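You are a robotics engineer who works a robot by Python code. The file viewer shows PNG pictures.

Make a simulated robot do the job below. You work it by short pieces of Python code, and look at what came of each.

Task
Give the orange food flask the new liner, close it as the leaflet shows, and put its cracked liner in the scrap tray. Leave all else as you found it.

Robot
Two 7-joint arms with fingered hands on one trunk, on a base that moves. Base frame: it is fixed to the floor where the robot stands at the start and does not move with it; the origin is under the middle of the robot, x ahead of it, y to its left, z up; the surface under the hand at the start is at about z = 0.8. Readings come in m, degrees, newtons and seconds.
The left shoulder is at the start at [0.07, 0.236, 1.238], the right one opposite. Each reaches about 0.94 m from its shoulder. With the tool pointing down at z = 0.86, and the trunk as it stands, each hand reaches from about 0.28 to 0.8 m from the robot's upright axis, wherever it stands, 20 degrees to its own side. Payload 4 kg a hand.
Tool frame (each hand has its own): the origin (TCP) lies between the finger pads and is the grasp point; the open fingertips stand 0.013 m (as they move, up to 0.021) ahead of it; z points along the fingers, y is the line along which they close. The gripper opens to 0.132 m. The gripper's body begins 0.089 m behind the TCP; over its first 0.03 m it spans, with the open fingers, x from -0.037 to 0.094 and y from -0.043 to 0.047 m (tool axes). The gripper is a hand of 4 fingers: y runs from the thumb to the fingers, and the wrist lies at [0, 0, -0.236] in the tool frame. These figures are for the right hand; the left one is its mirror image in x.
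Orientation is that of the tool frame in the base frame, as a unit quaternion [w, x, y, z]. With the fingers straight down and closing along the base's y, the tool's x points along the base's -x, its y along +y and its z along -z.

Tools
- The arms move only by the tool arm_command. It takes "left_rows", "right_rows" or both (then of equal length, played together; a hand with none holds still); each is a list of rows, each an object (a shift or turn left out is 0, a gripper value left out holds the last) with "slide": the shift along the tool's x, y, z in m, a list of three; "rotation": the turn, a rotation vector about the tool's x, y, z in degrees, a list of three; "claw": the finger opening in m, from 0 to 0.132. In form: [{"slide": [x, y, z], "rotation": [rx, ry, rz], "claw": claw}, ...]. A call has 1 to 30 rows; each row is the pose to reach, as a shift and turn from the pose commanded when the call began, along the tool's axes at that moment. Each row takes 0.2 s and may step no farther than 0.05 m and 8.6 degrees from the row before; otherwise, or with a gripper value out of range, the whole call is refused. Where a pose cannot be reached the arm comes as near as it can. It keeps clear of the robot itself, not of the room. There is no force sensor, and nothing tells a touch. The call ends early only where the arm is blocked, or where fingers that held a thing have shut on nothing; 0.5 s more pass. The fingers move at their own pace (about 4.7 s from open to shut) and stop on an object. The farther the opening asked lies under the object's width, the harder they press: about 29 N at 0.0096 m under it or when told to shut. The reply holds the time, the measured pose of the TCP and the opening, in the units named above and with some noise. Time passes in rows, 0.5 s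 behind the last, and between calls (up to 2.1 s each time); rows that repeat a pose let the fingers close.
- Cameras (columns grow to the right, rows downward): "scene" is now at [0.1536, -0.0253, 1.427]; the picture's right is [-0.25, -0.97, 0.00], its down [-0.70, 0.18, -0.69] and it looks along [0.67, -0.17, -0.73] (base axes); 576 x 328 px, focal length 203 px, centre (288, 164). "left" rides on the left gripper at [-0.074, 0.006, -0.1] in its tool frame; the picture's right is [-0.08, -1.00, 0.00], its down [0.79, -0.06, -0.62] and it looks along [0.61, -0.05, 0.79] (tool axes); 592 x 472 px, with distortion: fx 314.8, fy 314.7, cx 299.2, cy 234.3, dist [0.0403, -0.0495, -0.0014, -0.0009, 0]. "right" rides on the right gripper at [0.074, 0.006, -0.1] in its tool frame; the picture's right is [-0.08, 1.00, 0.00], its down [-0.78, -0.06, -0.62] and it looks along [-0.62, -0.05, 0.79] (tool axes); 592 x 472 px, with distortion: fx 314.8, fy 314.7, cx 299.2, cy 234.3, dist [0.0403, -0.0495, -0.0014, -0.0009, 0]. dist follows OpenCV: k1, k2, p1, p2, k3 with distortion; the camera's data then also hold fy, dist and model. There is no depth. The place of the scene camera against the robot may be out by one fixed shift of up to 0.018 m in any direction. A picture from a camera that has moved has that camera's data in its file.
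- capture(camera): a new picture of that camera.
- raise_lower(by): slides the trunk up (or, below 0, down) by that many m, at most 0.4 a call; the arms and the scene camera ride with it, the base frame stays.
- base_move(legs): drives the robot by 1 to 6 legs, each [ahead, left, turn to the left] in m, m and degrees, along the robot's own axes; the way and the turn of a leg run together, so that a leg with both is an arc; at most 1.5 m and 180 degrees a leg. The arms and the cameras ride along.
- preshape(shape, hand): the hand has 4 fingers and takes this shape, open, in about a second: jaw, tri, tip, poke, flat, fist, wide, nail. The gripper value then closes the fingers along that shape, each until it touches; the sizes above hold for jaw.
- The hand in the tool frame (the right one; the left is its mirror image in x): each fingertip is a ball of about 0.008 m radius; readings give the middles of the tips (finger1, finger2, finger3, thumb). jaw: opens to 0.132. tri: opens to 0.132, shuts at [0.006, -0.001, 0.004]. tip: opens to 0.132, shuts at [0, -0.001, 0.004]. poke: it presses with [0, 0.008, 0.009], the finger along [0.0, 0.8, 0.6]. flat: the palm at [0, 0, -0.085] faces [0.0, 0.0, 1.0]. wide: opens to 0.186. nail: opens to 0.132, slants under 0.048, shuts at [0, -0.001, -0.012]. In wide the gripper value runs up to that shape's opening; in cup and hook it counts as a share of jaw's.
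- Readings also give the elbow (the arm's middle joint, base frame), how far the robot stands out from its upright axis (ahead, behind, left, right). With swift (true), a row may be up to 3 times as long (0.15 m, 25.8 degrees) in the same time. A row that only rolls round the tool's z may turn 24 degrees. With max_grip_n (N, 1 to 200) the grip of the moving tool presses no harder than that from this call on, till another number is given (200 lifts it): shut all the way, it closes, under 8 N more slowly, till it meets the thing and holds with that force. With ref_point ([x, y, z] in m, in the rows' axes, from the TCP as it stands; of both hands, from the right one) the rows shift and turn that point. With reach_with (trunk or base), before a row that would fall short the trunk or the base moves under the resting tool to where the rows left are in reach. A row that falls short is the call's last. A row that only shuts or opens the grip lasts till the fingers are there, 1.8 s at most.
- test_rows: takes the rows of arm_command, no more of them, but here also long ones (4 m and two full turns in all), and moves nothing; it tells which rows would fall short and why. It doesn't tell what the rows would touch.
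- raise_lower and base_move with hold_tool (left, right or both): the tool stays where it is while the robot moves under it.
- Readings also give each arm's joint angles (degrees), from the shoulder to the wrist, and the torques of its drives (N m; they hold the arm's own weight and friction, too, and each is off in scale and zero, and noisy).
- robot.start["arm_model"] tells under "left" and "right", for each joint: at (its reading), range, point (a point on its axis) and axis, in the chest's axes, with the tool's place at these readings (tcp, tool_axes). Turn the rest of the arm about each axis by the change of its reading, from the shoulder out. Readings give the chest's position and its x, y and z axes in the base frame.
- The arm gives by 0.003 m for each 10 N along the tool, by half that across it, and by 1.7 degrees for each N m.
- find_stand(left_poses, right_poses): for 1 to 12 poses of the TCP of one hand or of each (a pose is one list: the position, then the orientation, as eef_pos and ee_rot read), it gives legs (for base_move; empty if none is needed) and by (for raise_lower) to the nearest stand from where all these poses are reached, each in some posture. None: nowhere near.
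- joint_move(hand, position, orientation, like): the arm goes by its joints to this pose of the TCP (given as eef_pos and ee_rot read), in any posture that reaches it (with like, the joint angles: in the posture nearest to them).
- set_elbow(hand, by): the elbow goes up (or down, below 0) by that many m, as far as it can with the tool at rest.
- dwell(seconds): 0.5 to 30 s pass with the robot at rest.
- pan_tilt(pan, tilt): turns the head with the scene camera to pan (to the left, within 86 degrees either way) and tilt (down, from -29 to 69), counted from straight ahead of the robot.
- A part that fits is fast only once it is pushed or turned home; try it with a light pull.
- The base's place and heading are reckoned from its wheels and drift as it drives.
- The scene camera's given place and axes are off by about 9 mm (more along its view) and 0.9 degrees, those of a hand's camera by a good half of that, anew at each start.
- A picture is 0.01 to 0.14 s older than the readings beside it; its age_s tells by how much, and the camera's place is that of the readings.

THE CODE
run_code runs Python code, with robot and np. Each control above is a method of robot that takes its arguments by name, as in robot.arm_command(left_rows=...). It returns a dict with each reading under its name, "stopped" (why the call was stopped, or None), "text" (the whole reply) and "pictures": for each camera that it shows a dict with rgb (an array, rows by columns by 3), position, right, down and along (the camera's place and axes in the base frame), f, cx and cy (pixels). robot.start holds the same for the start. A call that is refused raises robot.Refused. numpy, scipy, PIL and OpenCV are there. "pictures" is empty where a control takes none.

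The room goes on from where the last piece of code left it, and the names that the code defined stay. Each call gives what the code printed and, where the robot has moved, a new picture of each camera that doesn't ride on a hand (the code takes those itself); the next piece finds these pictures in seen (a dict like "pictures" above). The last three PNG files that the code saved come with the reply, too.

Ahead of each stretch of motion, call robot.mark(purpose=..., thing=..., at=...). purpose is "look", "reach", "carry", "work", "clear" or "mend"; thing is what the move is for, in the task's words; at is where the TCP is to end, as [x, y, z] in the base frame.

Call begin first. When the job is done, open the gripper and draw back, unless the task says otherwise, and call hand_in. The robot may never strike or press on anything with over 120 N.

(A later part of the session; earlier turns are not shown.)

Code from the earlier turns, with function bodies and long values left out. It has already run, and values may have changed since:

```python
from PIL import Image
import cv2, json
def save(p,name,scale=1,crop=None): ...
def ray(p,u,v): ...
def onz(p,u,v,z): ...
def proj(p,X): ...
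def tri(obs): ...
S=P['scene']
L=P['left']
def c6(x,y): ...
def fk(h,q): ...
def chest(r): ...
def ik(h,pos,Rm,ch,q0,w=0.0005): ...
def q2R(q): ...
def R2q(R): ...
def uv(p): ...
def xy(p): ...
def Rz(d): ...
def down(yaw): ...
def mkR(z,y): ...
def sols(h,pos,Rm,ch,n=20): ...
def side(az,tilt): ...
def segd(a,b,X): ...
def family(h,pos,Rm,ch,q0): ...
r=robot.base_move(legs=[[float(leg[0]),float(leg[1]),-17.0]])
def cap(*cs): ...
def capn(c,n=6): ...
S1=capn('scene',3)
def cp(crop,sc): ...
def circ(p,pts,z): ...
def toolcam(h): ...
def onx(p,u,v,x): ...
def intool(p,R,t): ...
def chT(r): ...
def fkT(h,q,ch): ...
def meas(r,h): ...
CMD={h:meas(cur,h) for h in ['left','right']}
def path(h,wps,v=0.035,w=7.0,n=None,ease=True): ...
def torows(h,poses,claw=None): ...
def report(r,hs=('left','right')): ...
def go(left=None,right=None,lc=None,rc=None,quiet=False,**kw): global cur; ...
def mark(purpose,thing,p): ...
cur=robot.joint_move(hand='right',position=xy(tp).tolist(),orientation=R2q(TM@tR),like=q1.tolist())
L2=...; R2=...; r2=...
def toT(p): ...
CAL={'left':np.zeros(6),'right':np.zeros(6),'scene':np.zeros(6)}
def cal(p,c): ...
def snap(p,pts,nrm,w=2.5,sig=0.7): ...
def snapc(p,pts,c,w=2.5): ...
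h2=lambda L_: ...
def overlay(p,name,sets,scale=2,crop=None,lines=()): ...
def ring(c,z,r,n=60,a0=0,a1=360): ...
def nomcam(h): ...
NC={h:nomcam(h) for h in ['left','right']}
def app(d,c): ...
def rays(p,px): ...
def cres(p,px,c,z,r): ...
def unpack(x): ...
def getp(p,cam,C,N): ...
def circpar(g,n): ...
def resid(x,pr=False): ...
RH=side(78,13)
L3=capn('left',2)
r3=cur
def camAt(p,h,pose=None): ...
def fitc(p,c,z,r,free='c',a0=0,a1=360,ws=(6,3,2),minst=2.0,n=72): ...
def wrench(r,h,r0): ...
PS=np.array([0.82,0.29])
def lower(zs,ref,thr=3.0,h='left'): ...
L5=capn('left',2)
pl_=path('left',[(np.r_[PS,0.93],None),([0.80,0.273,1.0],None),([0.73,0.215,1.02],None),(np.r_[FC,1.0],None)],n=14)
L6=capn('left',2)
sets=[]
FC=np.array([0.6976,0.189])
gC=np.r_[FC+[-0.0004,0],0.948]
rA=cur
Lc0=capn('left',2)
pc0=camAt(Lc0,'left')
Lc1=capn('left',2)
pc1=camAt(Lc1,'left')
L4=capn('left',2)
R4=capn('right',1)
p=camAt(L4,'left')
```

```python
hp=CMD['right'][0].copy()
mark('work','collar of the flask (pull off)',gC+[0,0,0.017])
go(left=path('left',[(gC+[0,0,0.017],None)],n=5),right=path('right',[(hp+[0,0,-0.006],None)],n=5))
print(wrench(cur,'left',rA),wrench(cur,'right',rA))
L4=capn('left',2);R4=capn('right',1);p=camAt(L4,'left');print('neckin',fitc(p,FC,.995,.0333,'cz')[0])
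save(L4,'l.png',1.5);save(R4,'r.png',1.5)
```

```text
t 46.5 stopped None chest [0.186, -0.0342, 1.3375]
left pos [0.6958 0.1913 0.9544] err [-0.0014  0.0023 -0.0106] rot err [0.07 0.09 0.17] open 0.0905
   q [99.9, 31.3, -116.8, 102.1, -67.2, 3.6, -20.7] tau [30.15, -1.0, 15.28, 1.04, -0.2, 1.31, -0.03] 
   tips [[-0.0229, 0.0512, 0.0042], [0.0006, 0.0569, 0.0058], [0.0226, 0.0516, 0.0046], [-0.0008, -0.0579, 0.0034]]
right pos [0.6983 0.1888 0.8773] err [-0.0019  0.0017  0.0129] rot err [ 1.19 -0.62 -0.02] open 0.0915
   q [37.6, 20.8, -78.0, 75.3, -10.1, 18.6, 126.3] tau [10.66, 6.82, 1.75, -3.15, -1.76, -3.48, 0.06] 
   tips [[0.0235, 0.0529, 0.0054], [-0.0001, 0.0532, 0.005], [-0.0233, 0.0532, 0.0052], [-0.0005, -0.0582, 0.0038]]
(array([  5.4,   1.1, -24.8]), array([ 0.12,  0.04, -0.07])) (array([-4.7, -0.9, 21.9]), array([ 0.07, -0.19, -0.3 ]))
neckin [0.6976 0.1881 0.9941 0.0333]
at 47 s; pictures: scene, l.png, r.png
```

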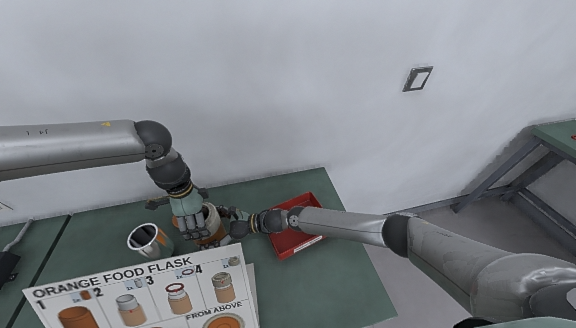

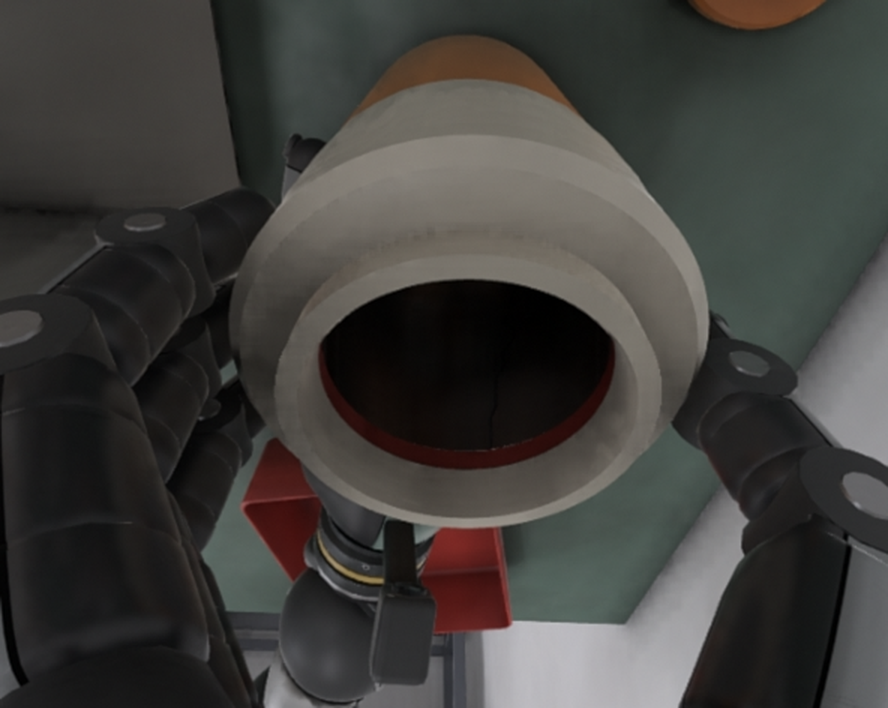

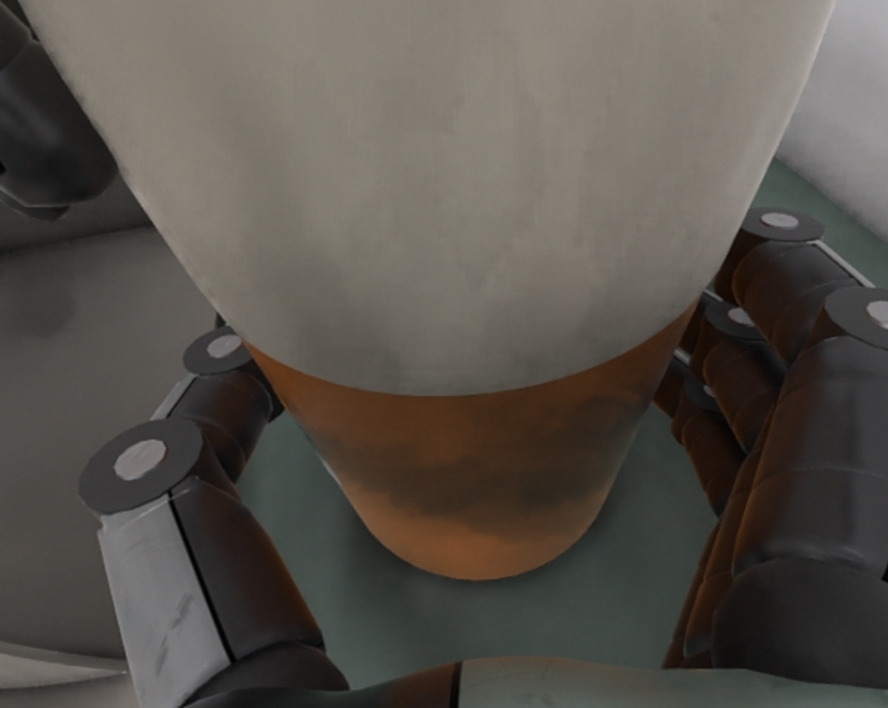

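```python
mark('work','collar of the flask (try a twist)',CMD['left'][0])
go(left=path('left',[(CMD['left'][0],down(95))],n=4));report(cur,['right'])
print(wrench(cur,'left',rA),wrench(cur,'right',rA))
L7=capn('left',2);R7=capn('right',1)
save(L7,'l.png',1.5);save(R7,'r.png',1.5)
```

```text
t 47.5 stopped None chest [0.1859, -0.0342, 1.3375]
left pos [0.6946 0.1919 0.9544] err [-0.0026  0.0029 -0.0106] rot err [ 0.22  0.13 -1.24] open 0.0904
   q [99.5, 31.4, -116.3, 102.2, -67.8, 3.3, -17.0] tau [30.51, 0.11, 15.69, 0.35, -0.21, 1.36, 0.67] 
   tips [[-0.0229, 0.0512, 0.0042], [0.0006, 0.0569, 0.0058], [0.0226, 0.0516, 0.0046], [-0.0008, -0.0579, 0.0034]]
t 47.5 stopped None chest [0.1859, -0.0342, 1.3375]
right pos [0.7006 0.1893 0.8772] err [0.0004 0.0022 0.0128] rot err [ 1.1  -0.5   1.17] open 0.0909
   q [38.3, 20.6, -78.3, 74.5, -11.0, 19.7, 126.3] tau [11.4, 6.23, 1.56, -3.43, -1.31, -3.73, 0.2] 
   tips [[0.0229, 0.0519, 0.0045], [-0.0001, 0.0532, 0.005], [-0.0233, 0.0532, 0.0052], [-0.0005, -0.0582, 0.0038]]
(array([  5.4,   0.7, -26. ]), array([ 0.34,  0.02, -0.76])) (array([-6.9, -3. , 22.9]), array([-0.07, -0.28, -0.23]))
at 48 s; pictures: scene, l.png, r.png
```

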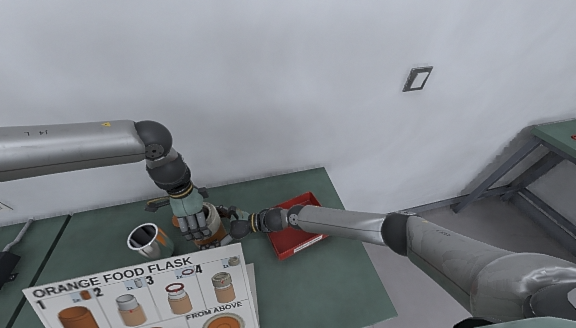

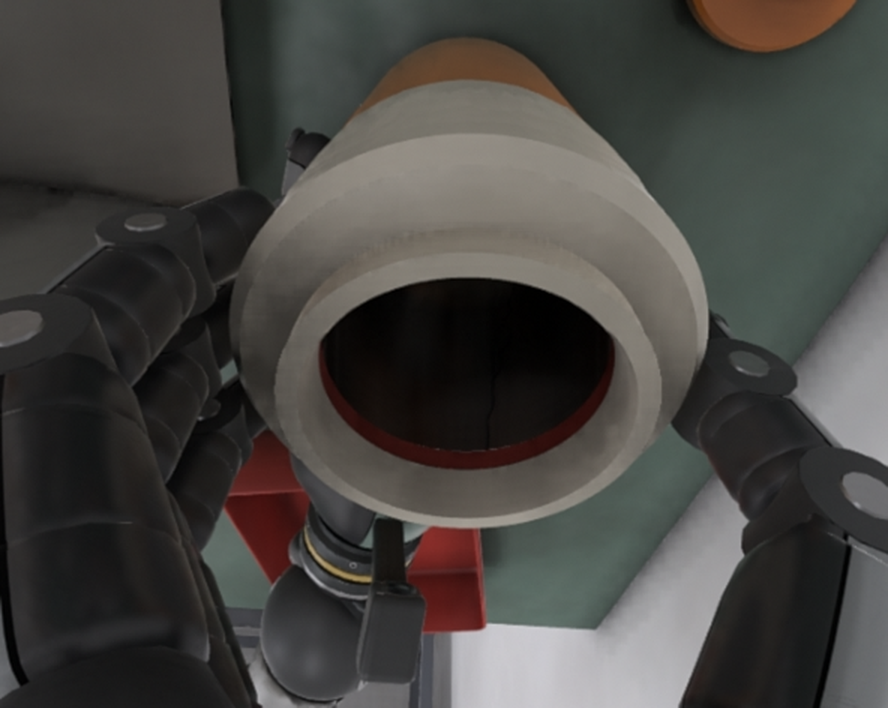

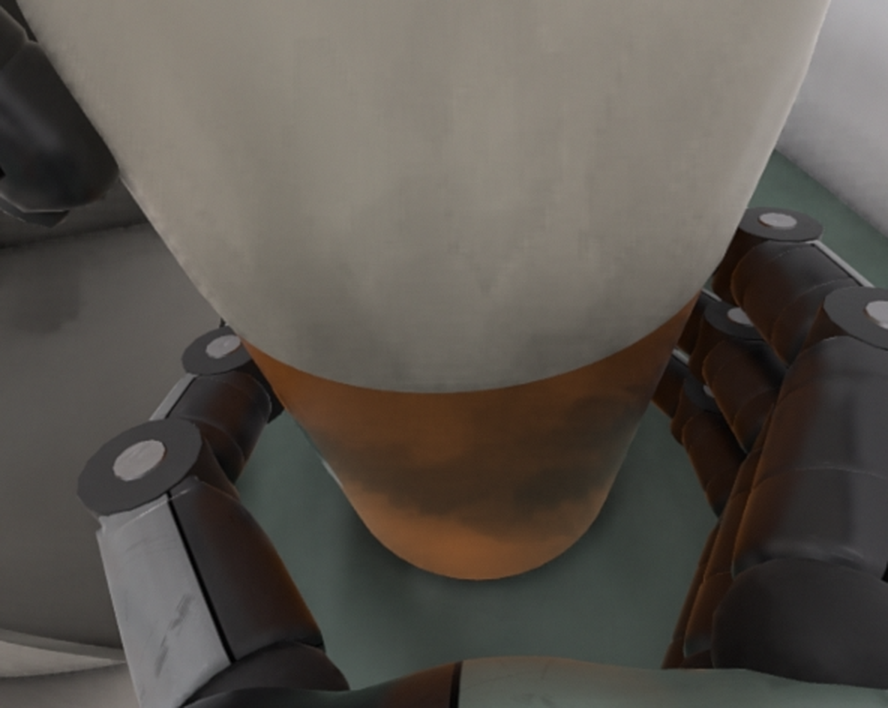

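```python
mark('work','collar of the flask (pull off)',gC+[0,0,0.02])
go(left=path('left',[(gC+[0,0,0.02],down(90))],n=6),right=path('right',[(hp+[0,0,-0.012],None)],n=6),max_grip_n=29)
F=wrench(cur,'left',rA);print(F,wrench(cur,'right',rA))
if F[0][2]>-6:
    go(left=path('left',[(gC+[0,0,0.03],None)],n=4),right=path('right',[(hp,None)],n=4))
    print(wrench(cur,'left',rA),wrench(cur,'right',rA))
L7=capn('left',2);R7=capn('right',1)
save(L7,'l.png',1.5);save(R7,'r.png',1.5)
```

```text
t 49.0 stopped None chest [0.186, -0.034, 1.337]
left pos [0.6959 0.1931 0.9557] err [-0.0013  0.0041 -0.0123] rot err [0.48 0.07 0.74] open 0.0905
   q [100.7, 31.0, -117.9, 102.2, -66.7, 4.1, -19.9] tau [32.68, -1.26, 17.26, 0.49, -0.85, 1.49, -0.34] 
   tips [[-0.0229, 0.0512, 0.0042], [0.0006, 0.0569, 0.0058], [0.0228, 0.0512, 0.0047], [-0.0008, -0.0579, 0.0034]]
right pos [0.7006 0.1913 0.8755] err [0.0004 0.0042 0.0171] rot err [ 1.54 -0.73 -0.1 ] open 0.0906
   q [37.3, 20.4, -77.8, 74.7, -9.7, 18.9, 126.0] tau [7.48, 10.09, -0.76, -5.97, -2.96, -4.91, 0.01] 
   tips [[0.0229, 0.0519, 0.0045], [-0.0001, 0.0532, 0.005], [-0.0233, 0.0532, 0.0052], [-0.0005, -0.0582, 0.0038]]
(array([  5.4,   0.6, -32.2]), array([-0.18, -0.32,  0.23])) (array([-3.8,  1. , 28. ]), array([ 0.25, -0.14, -0.14]))
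at 49 s; pictures: scene, l.png, r.png
```

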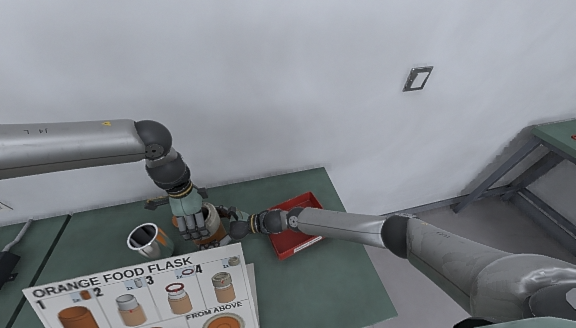

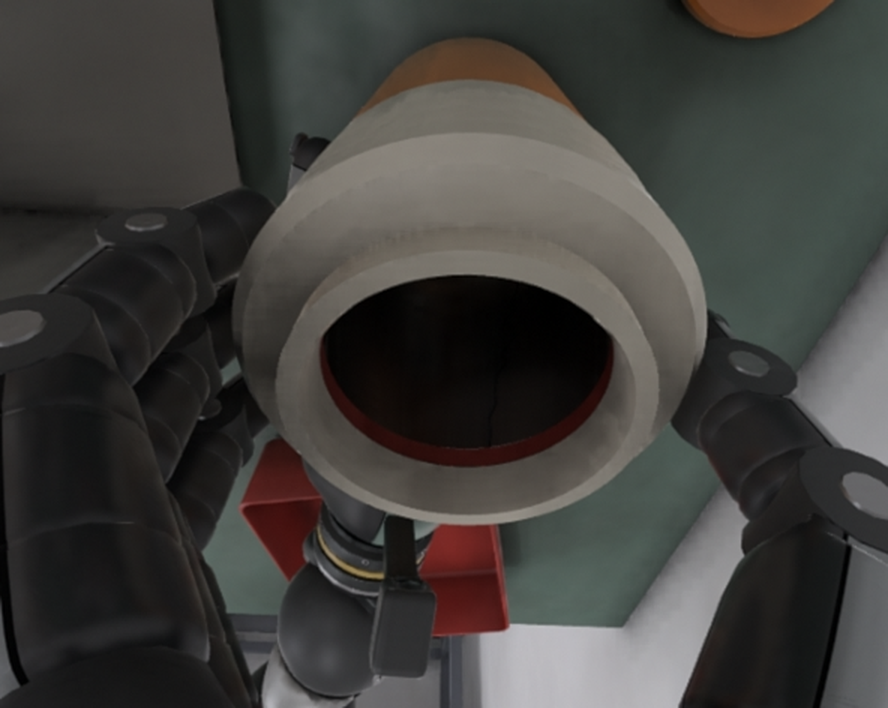

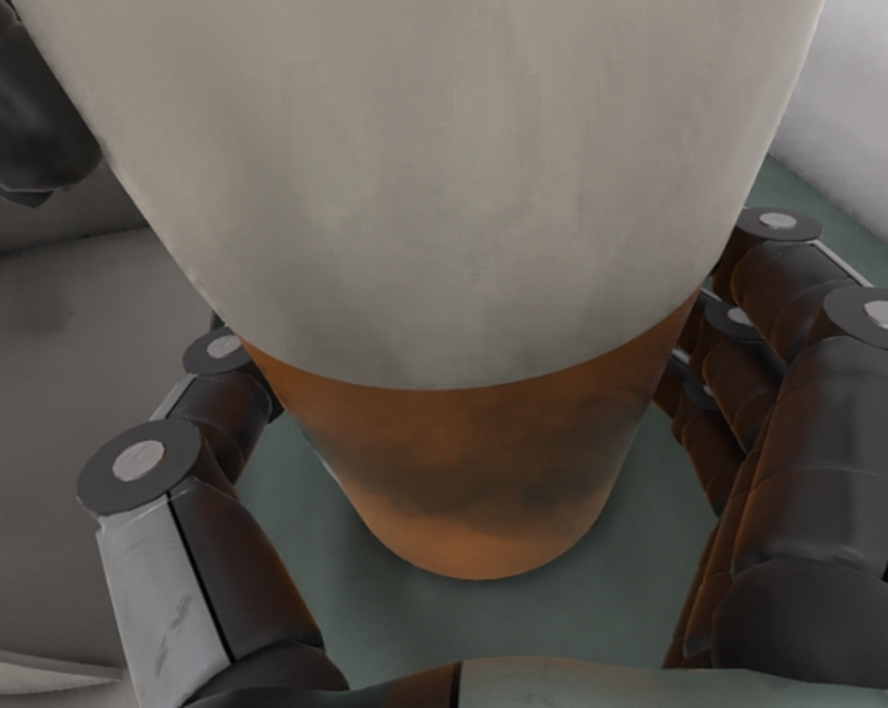

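```python
S7=capn('scene',4)
# leaflet plane from corner features (table frame)
bl=uv([0.5237,0.3431,0.8112]);br=uv([0.3928,-0.0573,0.8102]);n1=uv([0.6434,0.2894,1.0305])
ex=(br-bl)/np.linalg.norm(br-bl);ey=n1-bl;ey-=ex*(ey@ex);ey/=np.linalg.norm(ey)
def rect(p,x0,x1,y0,y1,res=0.0003):
    xs=np.arange(x0,x1,res);ys=np.arange(y1,y0,-res);X,Y=np.meshgrid(xs,ys)
    Q=proj(p,bl+X.reshape(-1,1)*ex+Y.reshape(-1,1)*ey).reshape(*X.shape,2).astype(np.float32)
    return cv2.remap(np.array(p['rgb'],np.float32),Q[...,0],Q[...,1],cv2.INTER_LANCZOS4).clip(0,255).astype(np.uint8)
ims=[rect(toT(p),0.0,0.43,0.115,0.27) for p in (S,L,S7)]
Image.fromarray(np.vstack(ims)).save('leaf.png')
ims=[rect(toT(p),0.0,0.43,0.0,0.14) for p in (S,L)]
Image.fromarray(np.vstack(ims)).save('leaf2.png')
save(R2,'lab.png',12,(240,135,290,195))
```

```text
at 49 s; pictures: leaf.png, leaf2.png, lab.png
```

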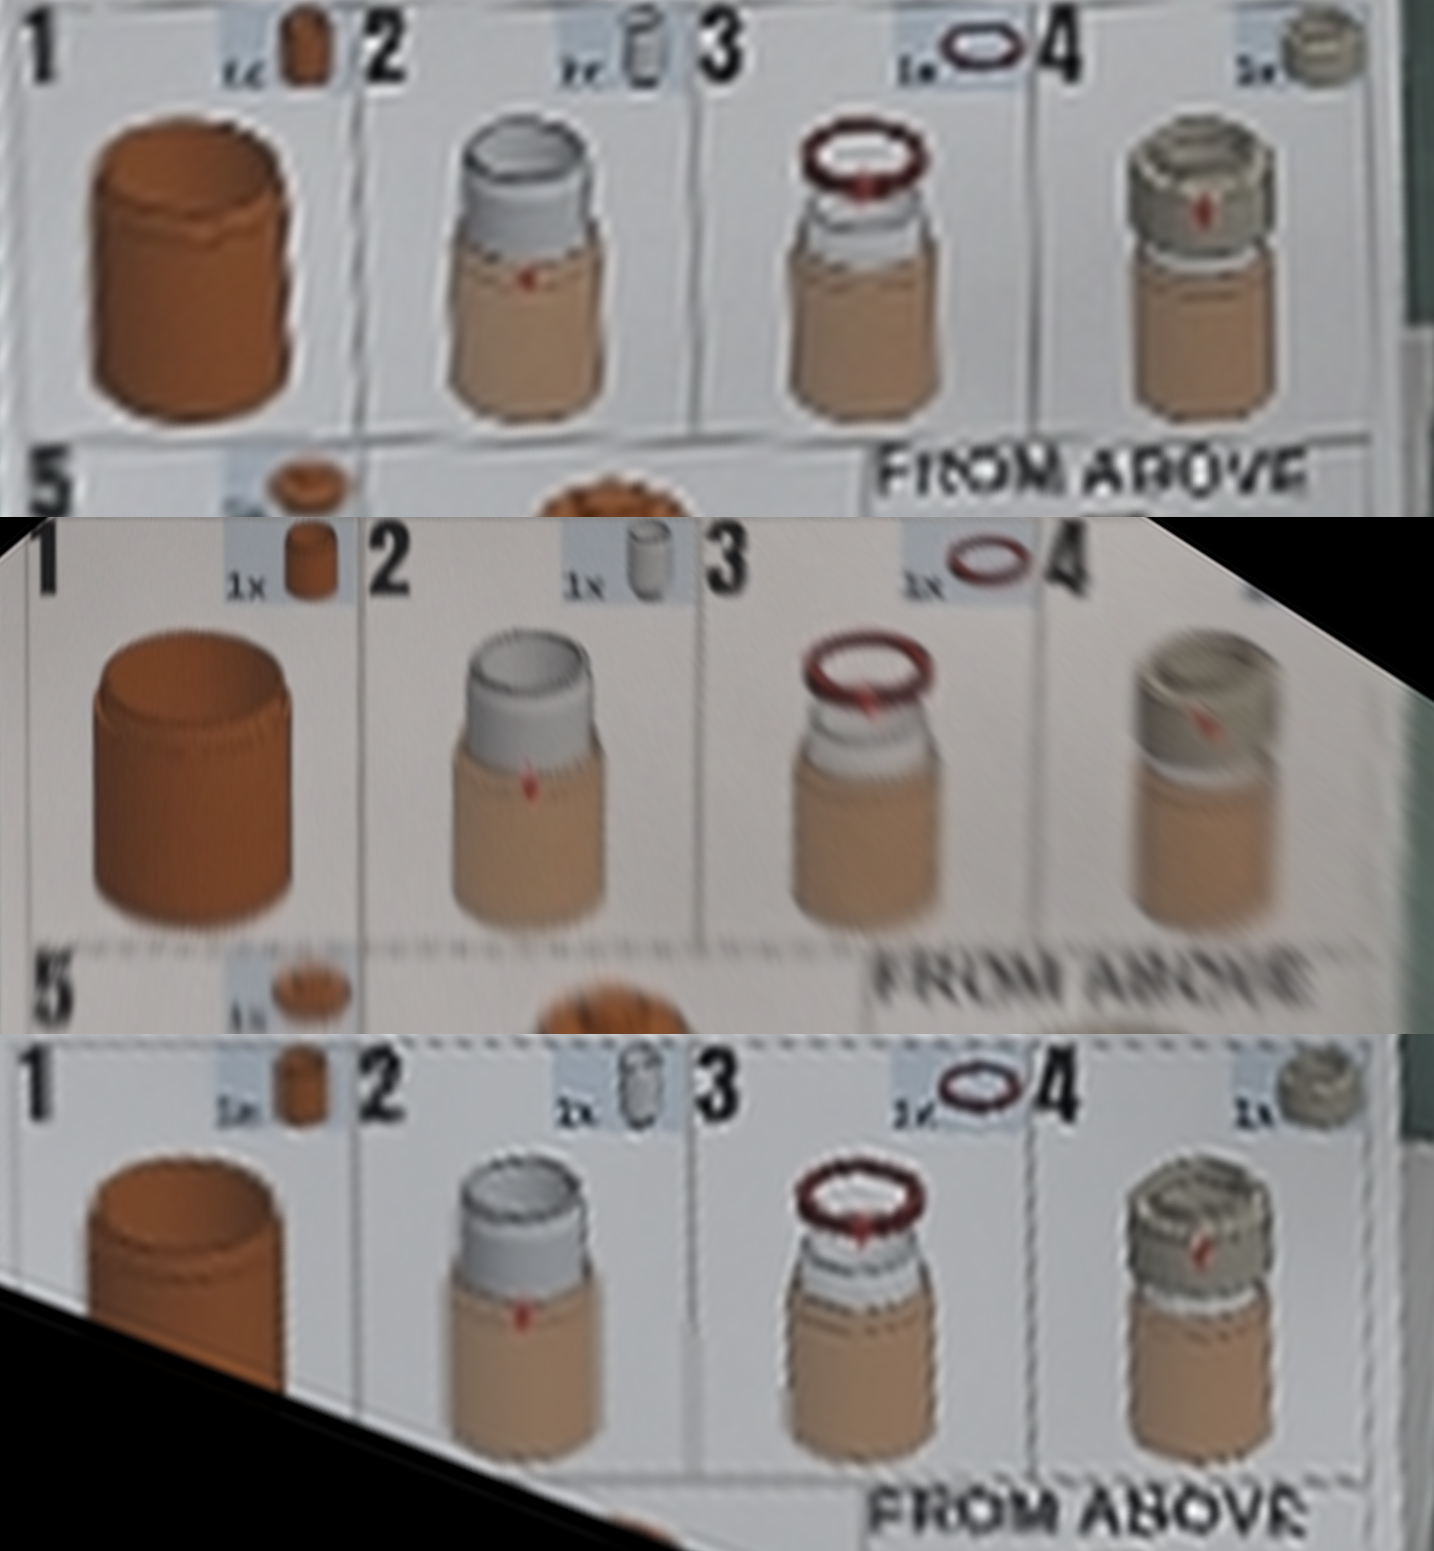

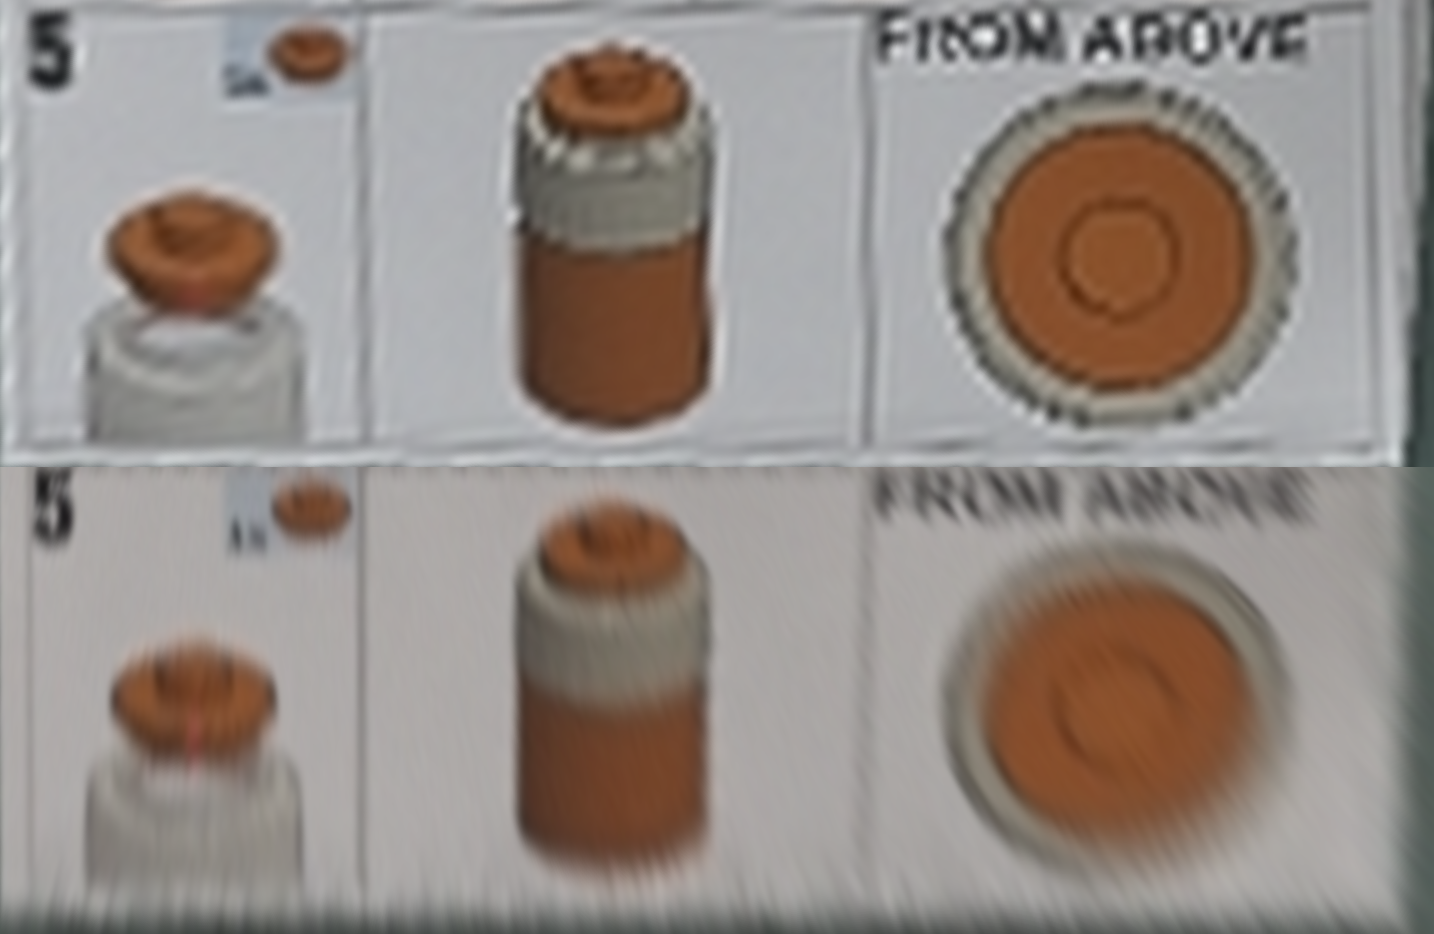

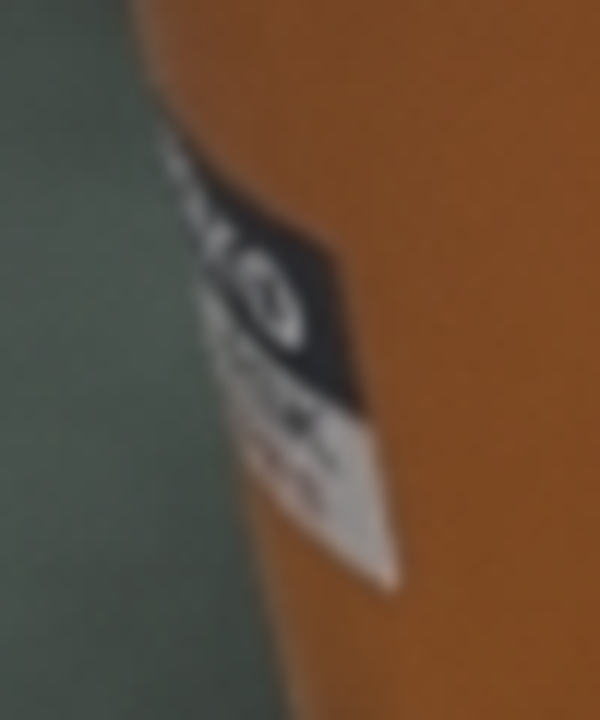

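```python
p=camAt(L7,'left');print('neck over TCP',fitc(p,FC,CMD['left'][0][2]+.028,.0333,'cz')[0][2]-CMD['left'][0][2])
def pullto(lz,rz,n=5,yaw=90):
    go(left=path('left',[(gC+[0,0,lz],down(yaw))],n=n),right=path('right',[(hp+[0,0,rz],None)],n=n))
    F=wrench(cur,'left',rA);print(F,wrench(cur,'right',rA))
    return F[0][2]
mark('work','collar of the flask (pull off)',gC+[0,0,0.022])
if pullto(0.022,-0.020)>-6:
    pullto(0.032,0.0,4)
L7=capn('left',2);R7=capn('right',1)
p=camAt(L7,'left');print('neck over TCP',fitc(p,FC,CMD['left'][0][2]+.027,.0333,'cz')[0][2]-CMD['left'][0][2])
save(L7,'l.png',1.5);save(R7,'r.png',1.5)
```

```text
neck over TCP 0.027929281759535685
t 50.4 stopped None chest [0.1858, -0.0341, 1.337]
left pos [0.6951 0.192  0.9531] err [-0.0021  0.003  -0.0169] rot err [0.23 0.12 0.49] open 0.0895
   q [100.5, 31.2, -117.9, 102.5, -66.5, 3.9, -19.9] tau [35.21, -0.89, 18.37, 0.63, -0.56, 1.56, -0.3] 
   tips [[-0.0226, 0.0495, 0.005], [-0.0009, 0.0562, 0.0061], [0.0228, 0.0512, 0.0047], [0.0012, -0.0601, 0.0035]]
right pos [0.7014 0.191  0.8704] err [0.0012 0.0039 0.02  ] rot err [ 1.66 -0.84 -0.09] open 0.0906
   q [37.0, 19.8, -77.8, 73.3, -9.6, 19.9, 125.5] tau [6.49, 10.39, -2.81, -8.34, -3.85, -5.64, -0.02] 
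   tips [[0.0229, 0.0519, 0.0045], [-0.0001, 0.0532, 0.005], [-0.0232, 0.0538, 0.005], [-0.0005, -0.0582, 0.0038]]
(array([  5.6,   0.3, -37.3]), array([ 0.13, -0.22,  0.19])) (array([-6.2, -1.5, 33.8]), array([ 0.16, -0.23, -0.84]))
neck over TCP 0.028659015605793314
at 50 s; pictures: scene, l.png, r.png
```

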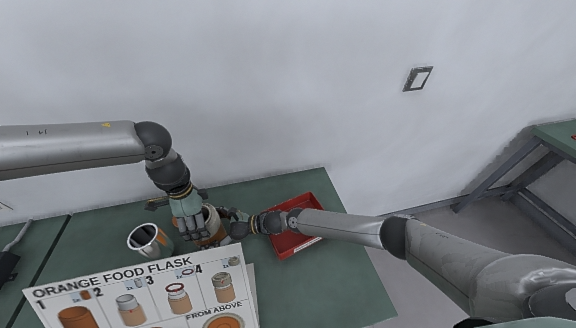

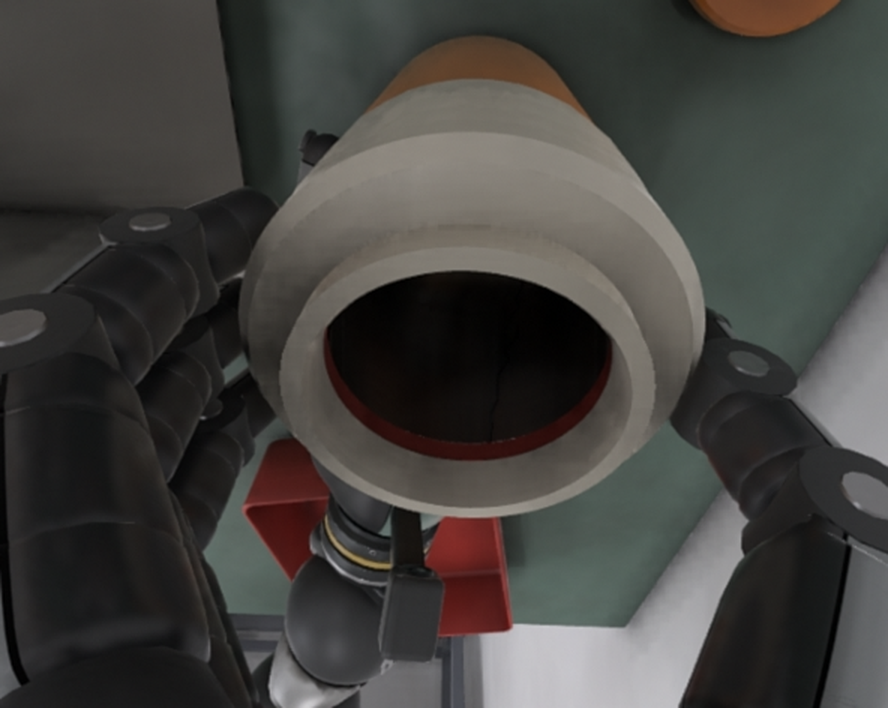

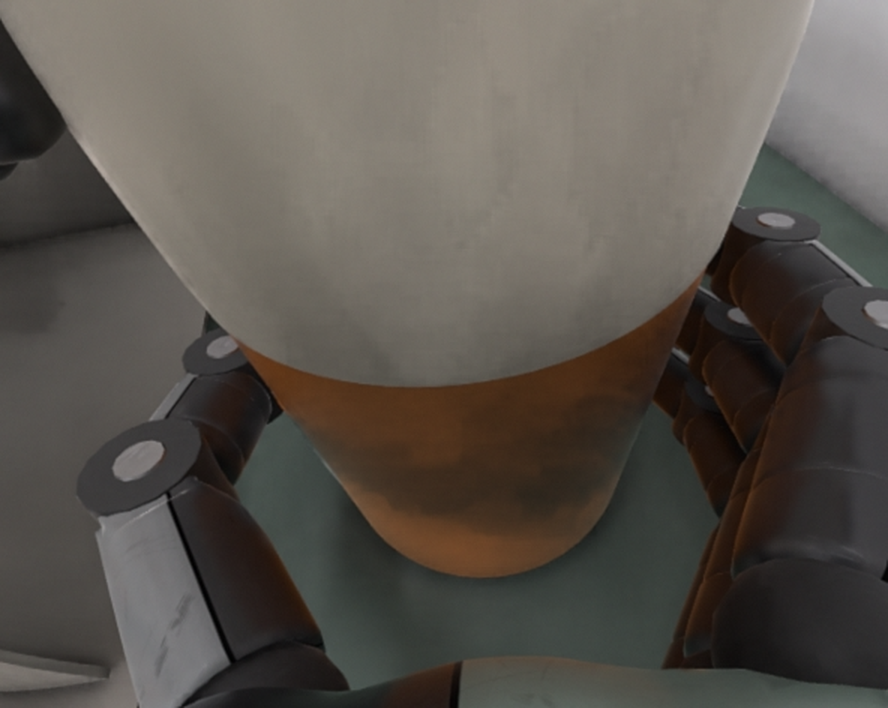

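```python
mark('work','collar of the flask (turn it loose)',gC+[0,0,0.002])
pullto(0.002,-0.002,5)
L8=capn('left',2);R8=capn('right',2);rB=cur
go(left=path('left',[(CMD['left'][0],down(102))],n=6));report(cur,['right'])
print(wrench(cur,'left',rA),wrench(cur,'right',rA))
L9=capn('left',2);R9=capn('right',2)
def gam(p,g=0.6):
    d=dict(p);d['rgb']=255*(np.array(p['rgb'],float)/255)**g;return d
def pair(a,b,name,sc=1.25,crop=None):
    f=lambda p:np.array(p['rgb']) if crop is None else np.array(p['rgb'])[crop[1]:crop[3],crop[0]:crop[2]]
    save({'rgb':np.hstack([f(a),f(b)])},name,sc)
pair(gam(L8),gam(L9),'l.png',2,(120,0,500,400));pair(R8,R9,'r.png')
```

```text
t 51.8 stopped None chest [0.1853, -0.034, 1.3373]
left pos [0.6974 0.1895 0.9517] err [0.0002 0.0005 0.0017] rot err [-0.07  0.48  0.26] open 0.0893
   q [99.9, 30.8, -117.7, 101.2, -66.2, 4.4, -20.8] tau [21.43, -0.8, 9.52, -0.75, 0.67, -0.25, -0.23] 
   tips [[-0.0221, 0.0515, 0.0046], [-0.0002, 0.0566, 0.0044], [0.0226, 0.0519, 0.0052], [0.0002, -0.0582, 0.0029]]
right pos [0.7014 0.1876 0.8708] err [0.0012 0.0005 0.0024] rot err [ 0.46 -0.01 -0.44] open 0.0904
   q [38.1, 20.8, -79.2, 74.8, -9.3, 18.0, 127.4] tau [15.99, -0.93, 5.83, 6.7, -0.13, 0.98, -0.07] 
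   tips [[0.0229, 0.0519, 0.0045], [-0.0001, 0.0532, 0.005], [-0.0232, 0.0538, 0.005], [0.0, -0.0578, 0.0038]]
(array([-2.1,  1. ,  1.1]), array([ 0.22, -0.01,  0.12])) (array([ 2.5, -0.7,  2.8]), array([ 0.14, -0.09, -0.34]))
t 53.3 stopped None chest [0.1855, -0.0339, 1.3373]
left pos [0.6972 0.1894 0.9515] err [-0.      0.0004  0.0015] rot err [-0.2   0.78 -1.32] open 0.0895
   q [98.8, 31.1, -116.1, 100.7, -67.6, 4.2, -11.2] tau [21.79, -0.3, 10.39, -1.61, 0.81, -0.65, 0.65] 
   tips [[-0.0221, 0.0515, 0.0046], [-0.0002, 0.0566, 0.0044], [0.0231, 0.0529, 0.005], [0.0002, -0.0582, 0.0029]]
t 53.3 stopped None chest [0.1855, -0.0339, 1.3373]
right pos [0.7007 0.1864 0.8705] err [ 0.0005 -0.0007  0.0021] rot err [0.26 0.35 0.84] open 0.0912
   q [38.8, 20.6, -79.5, 74.0, -10.3, 19.4, 127.6] tau [15.81, 0.01, 6.83, 6.69, 0.46, 0.45, -0.04] 
   tips [[0.0238, 0.0528, 0.0051], [-0.0003, 0.0529, 0.0059], [-0.0232, 0.0538, 0.005], [0.0, -0.0578, 0.0038]]
(array([-2.7,  2. ,  0.7]), array([-0.03,  0.23, -0.74])) (array([ 2.3, -0.2,  2.5]), array([0.23, 0.02, 0.33]))
at 53 s; pictures: scene, l.png, r.png
```

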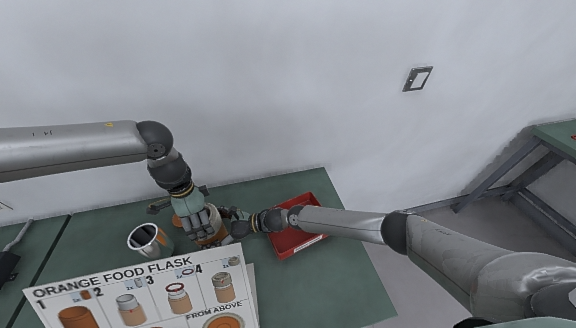

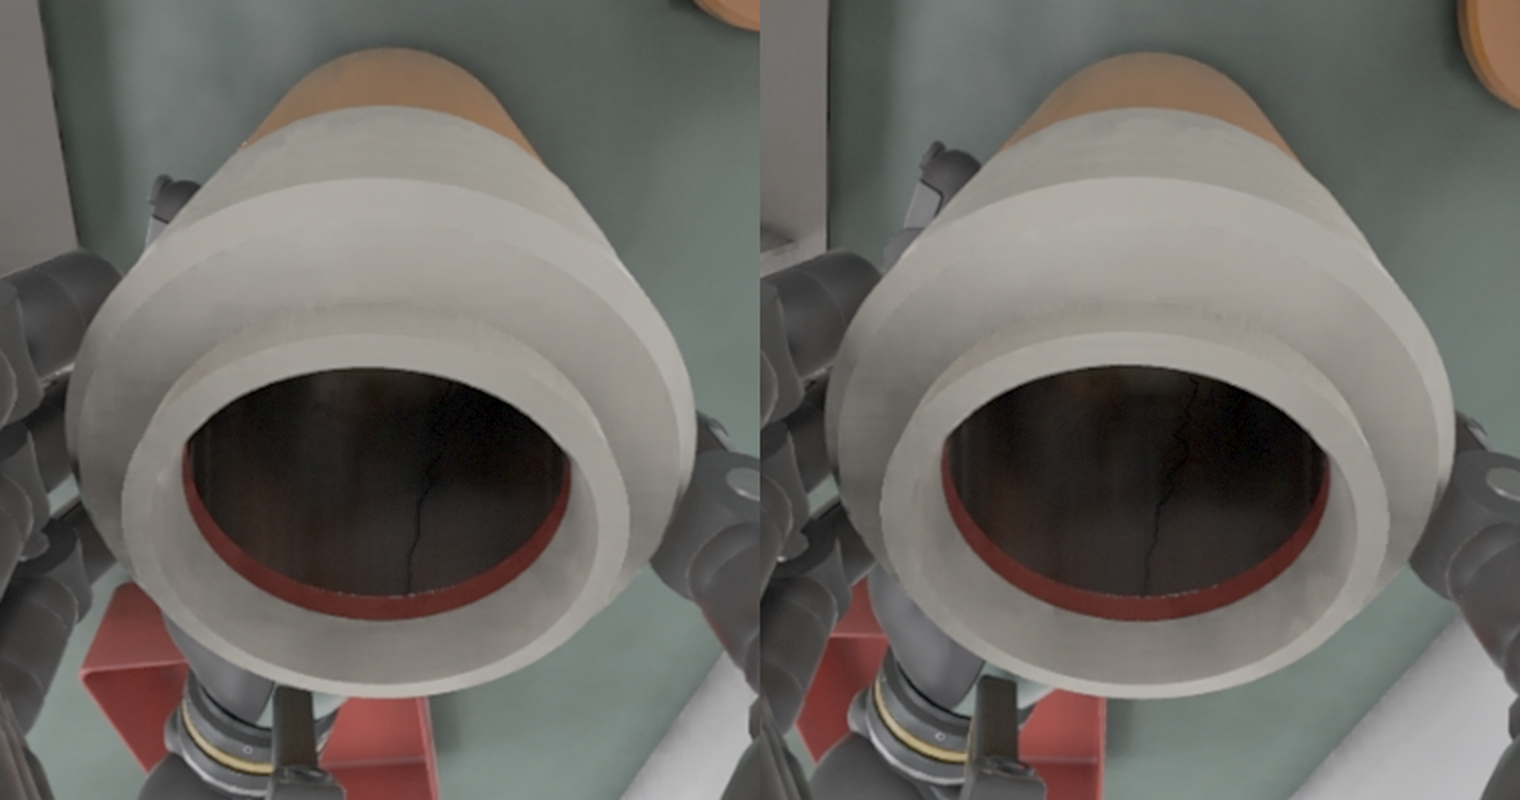

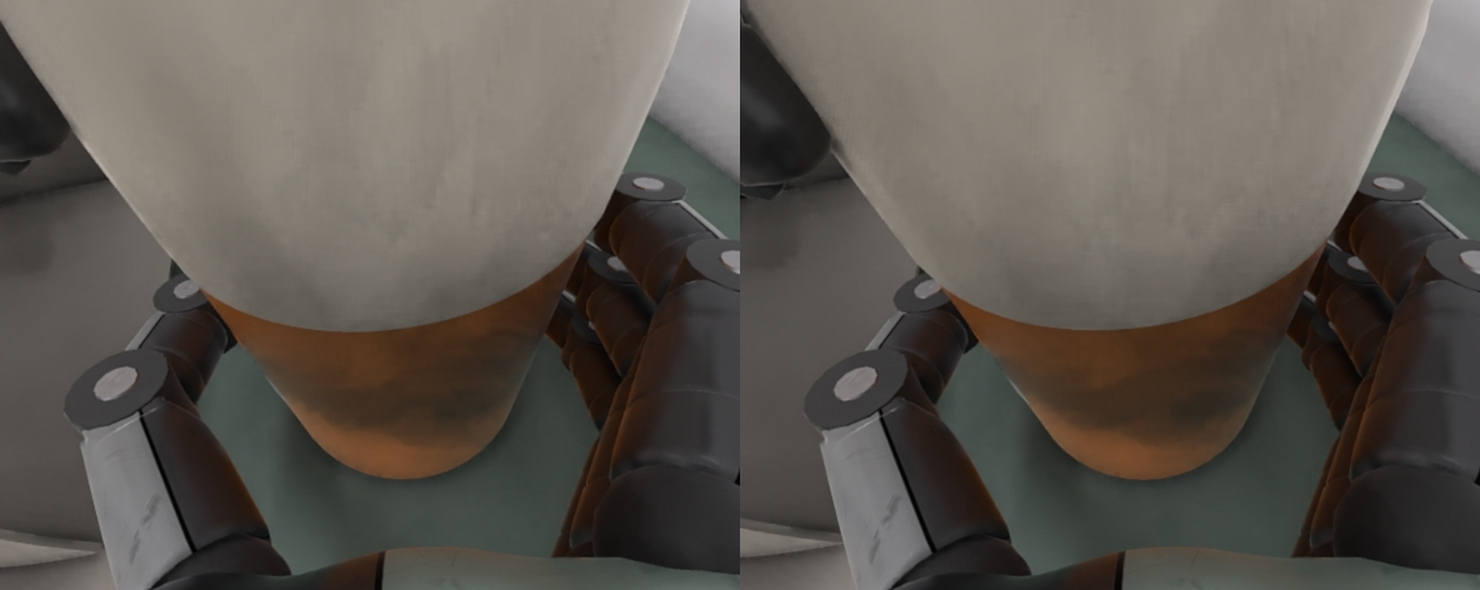

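```python
def inright(p,r):
    t,R=meas(r,'right'); return intool(cal(p,'left'),R,t)
a=inright(L2,r2);b=inright(L3,r3)
t_,R_=meas(r,'right');s0=intool(cal(S1,'scene'),R_,t_)
for u,v in [((445,860),(518,625)),((478,862),(575,630)),((440,915),(509,708)),((475,918),(568,714))]:
    X,e=tri([(a,u[0]/2,u[1]/2),(b,v[0]/2,v[1]/2)]); W=hp+RH@X; d=W[:2]-FC
    print(X,np.round(e,4),'z %.3f r %.3f az %.0f'%(W[2],np.linalg.norm(d),np.degrees(np.arctan2(d[1],d[0]))%360))
c=app(NC['right'],CAL['right']);print(c['position'])
box=np.array([c['position']+c['right']*x+c['down']*y+c['along']*z for x in(-.011,.011) for y in (-.011,.011) for z in (-.002,-.024)])
W=hp+box@RH.T;d=W[:,:2]-FC;print(np.c_[W[:,2],np.linalg.norm(d,axis=1),np.degrees(np.arctan2(d[:,1],d[:,0]))%360])
overlay(gam(L3),'l.png',[proj(b,box)],6,(200,250,340,400))
overlay(gam(L2),'l2.png',[proj(a,box)],6,(170,320,300,472))
overlay(gam(S1),'s.png',[proj(s0,box)],10,(340,50,410,130))
```

```text
[ 0.0846 -0.0037 -0.104 ] [0.0003 0.0003] z 0.976 r 0.084 az 257
[ 0.0867  0.0116 -0.1   ] [0.0015 0.0015] z 0.977 r 0.081 az 268
[ 0.0956 -0.0006 -0.1257] [0.0001 0.0001] z 0.992 r 0.102 az 259
[ 0.0979  0.0154 -0.1217] [0.0011 0.0011] z 0.993 r 0.100 az 269
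[ 0.0751 -0.0008 -0.106 ]
[[  0.9767   0.0807 252.2233]
 [  0.9939   0.0942 253.7436]
 [  0.9631   0.098  252.5689]
 [  0.9803   0.1115 253.8119]
 [  0.9751   0.0817 267.742 ]
 [  0.9923   0.0953 267.0198]
 [  0.9615   0.0985 265.3875]
 [  0.9787   0.1122 265.0613]]
at 53 s; pictures: l.png, l2.png, s.png
```

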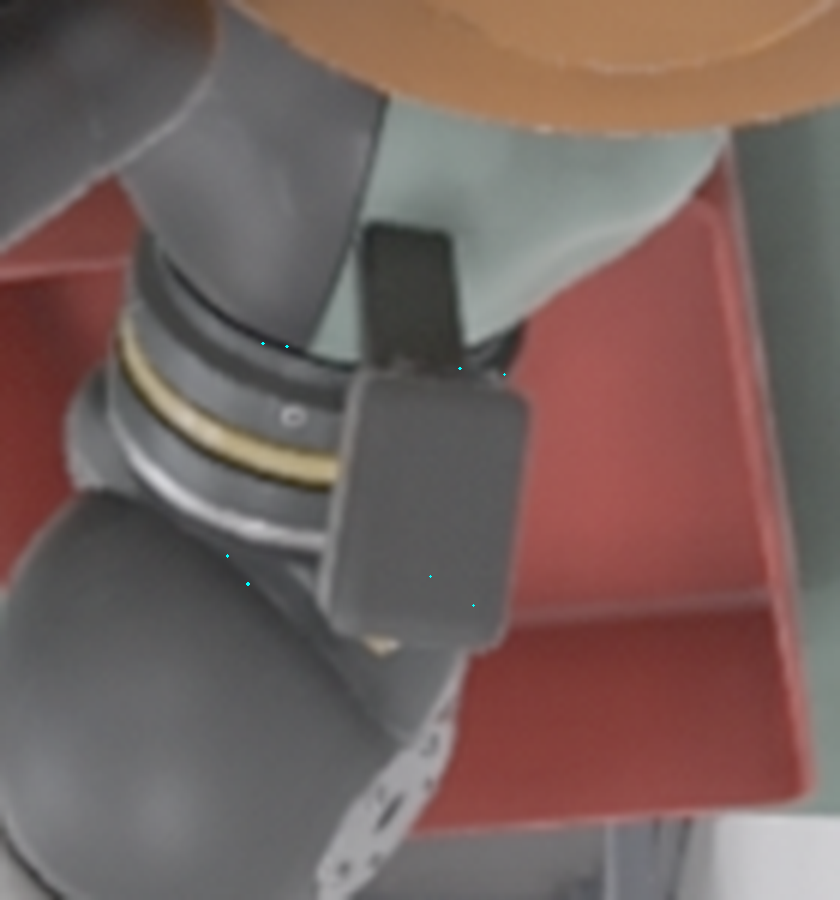

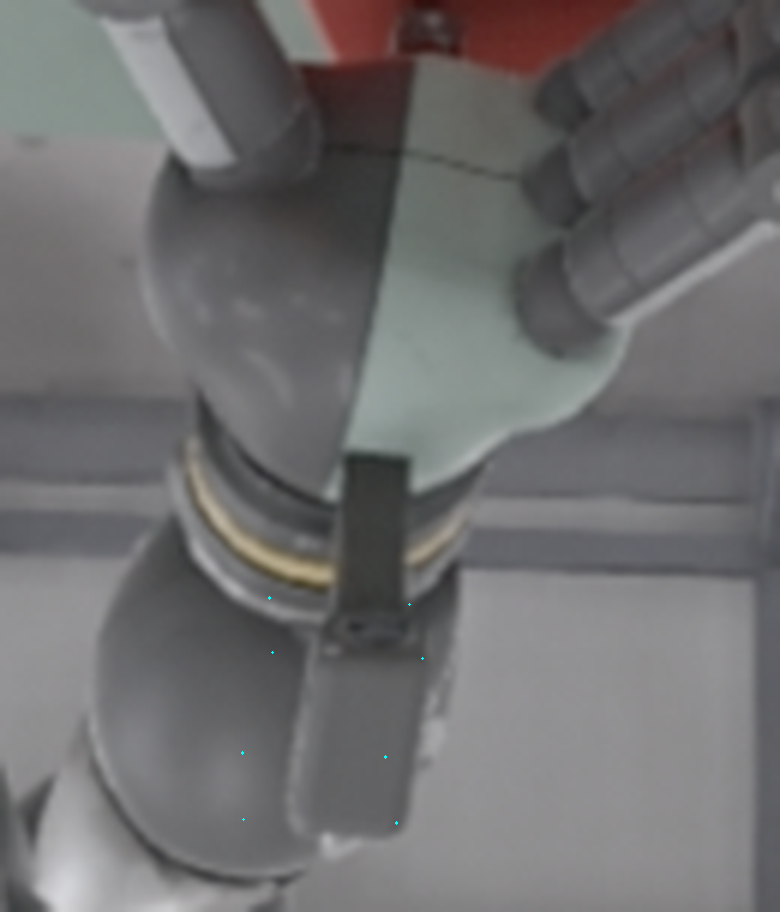

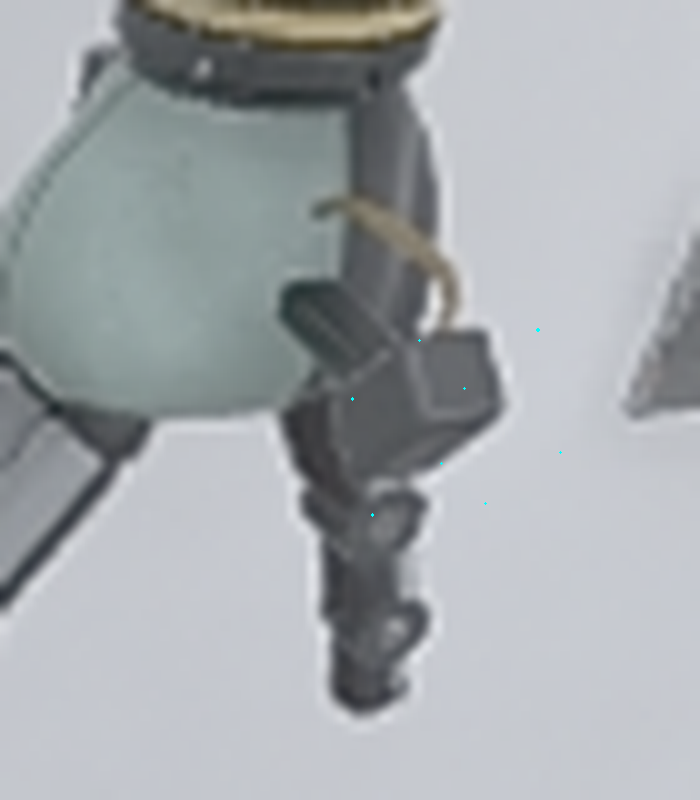

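```python
mark('work','collar of the flask (unscrew)',CMD['left'][0])
go(left=path('left',[(CMD['left'][0],down(126))],n=6));report(cur,['right'])
print(wrench(cur,'left',rA),wrench(cur,'right',rA))
L10=capn('left',2);R10=capn('right',2)
pair(gam(L9),gam(L10),'l.png',2,(120,0,500,400));pair(R9,R10,'r.png')
print(robot.test_rows(left_rows=torows('left',path('left',[(CMD['left'][0],down(200)),(CMD['left'][0],down(270))],w=12)))['text'])
```

```text
t 54.7 stopped None chest [0.1841, -0.0346, 1.337]
left pos [0.6948 0.1903 0.9509] err [-0.0024  0.0013  0.0009] rot err [-0.54  0.54 -0.36] open 0.0895
   q [96.3, 32.4, -112.2, 100.6, -70.2, 2.3, 12.8] tau [21.39, 0.46, 9.38, -1.03, 0.07, -0.8, 0.04] 
   tips [[-0.0221, 0.0515, 0.0046], [-0.0002, 0.0566, 0.0044], [0.0231, 0.0529, 0.005], [0.0002, -0.0582, 0.0029]]
t 54.7 stopped None chest [0.1841, -0.0346, 1.337]
right pos [0.7004 0.186  0.8705] err [ 0.0002 -0.0011  0.0021] rot err [0.28 0.33 0.05] open 0.0911
   q [38.4, 20.8, -79.3, 74.5, -9.8, 18.6, 127.6] tau [15.83, -0.79, 6.32, 7.17, 0.33, 0.76, -0.2] 
   tips [[0.0238, 0.0528, 0.0051], [0.0004, 0.0543, 0.0051], [-0.0232, 0.0538, 0.005], [0.0, -0.0578, 0.0038]]
(array([-1.8, -1.2,  0.9]), array([ 0.14,  0.37, -0.14])) (array([ 3. , -0.8,  2.3]), array([0.18, 0.16, 0.19]))
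every row is in reach
left fingertips at the last pose, as now bent (base frame): [[0.765, -0.059, 0.944], [0.777, -0.038, 0.944], [0.78, -0.015, 0.944], [0.667, -0.005, 0.946]]
at 55 s; pictures: scene, l.png, r.png
```

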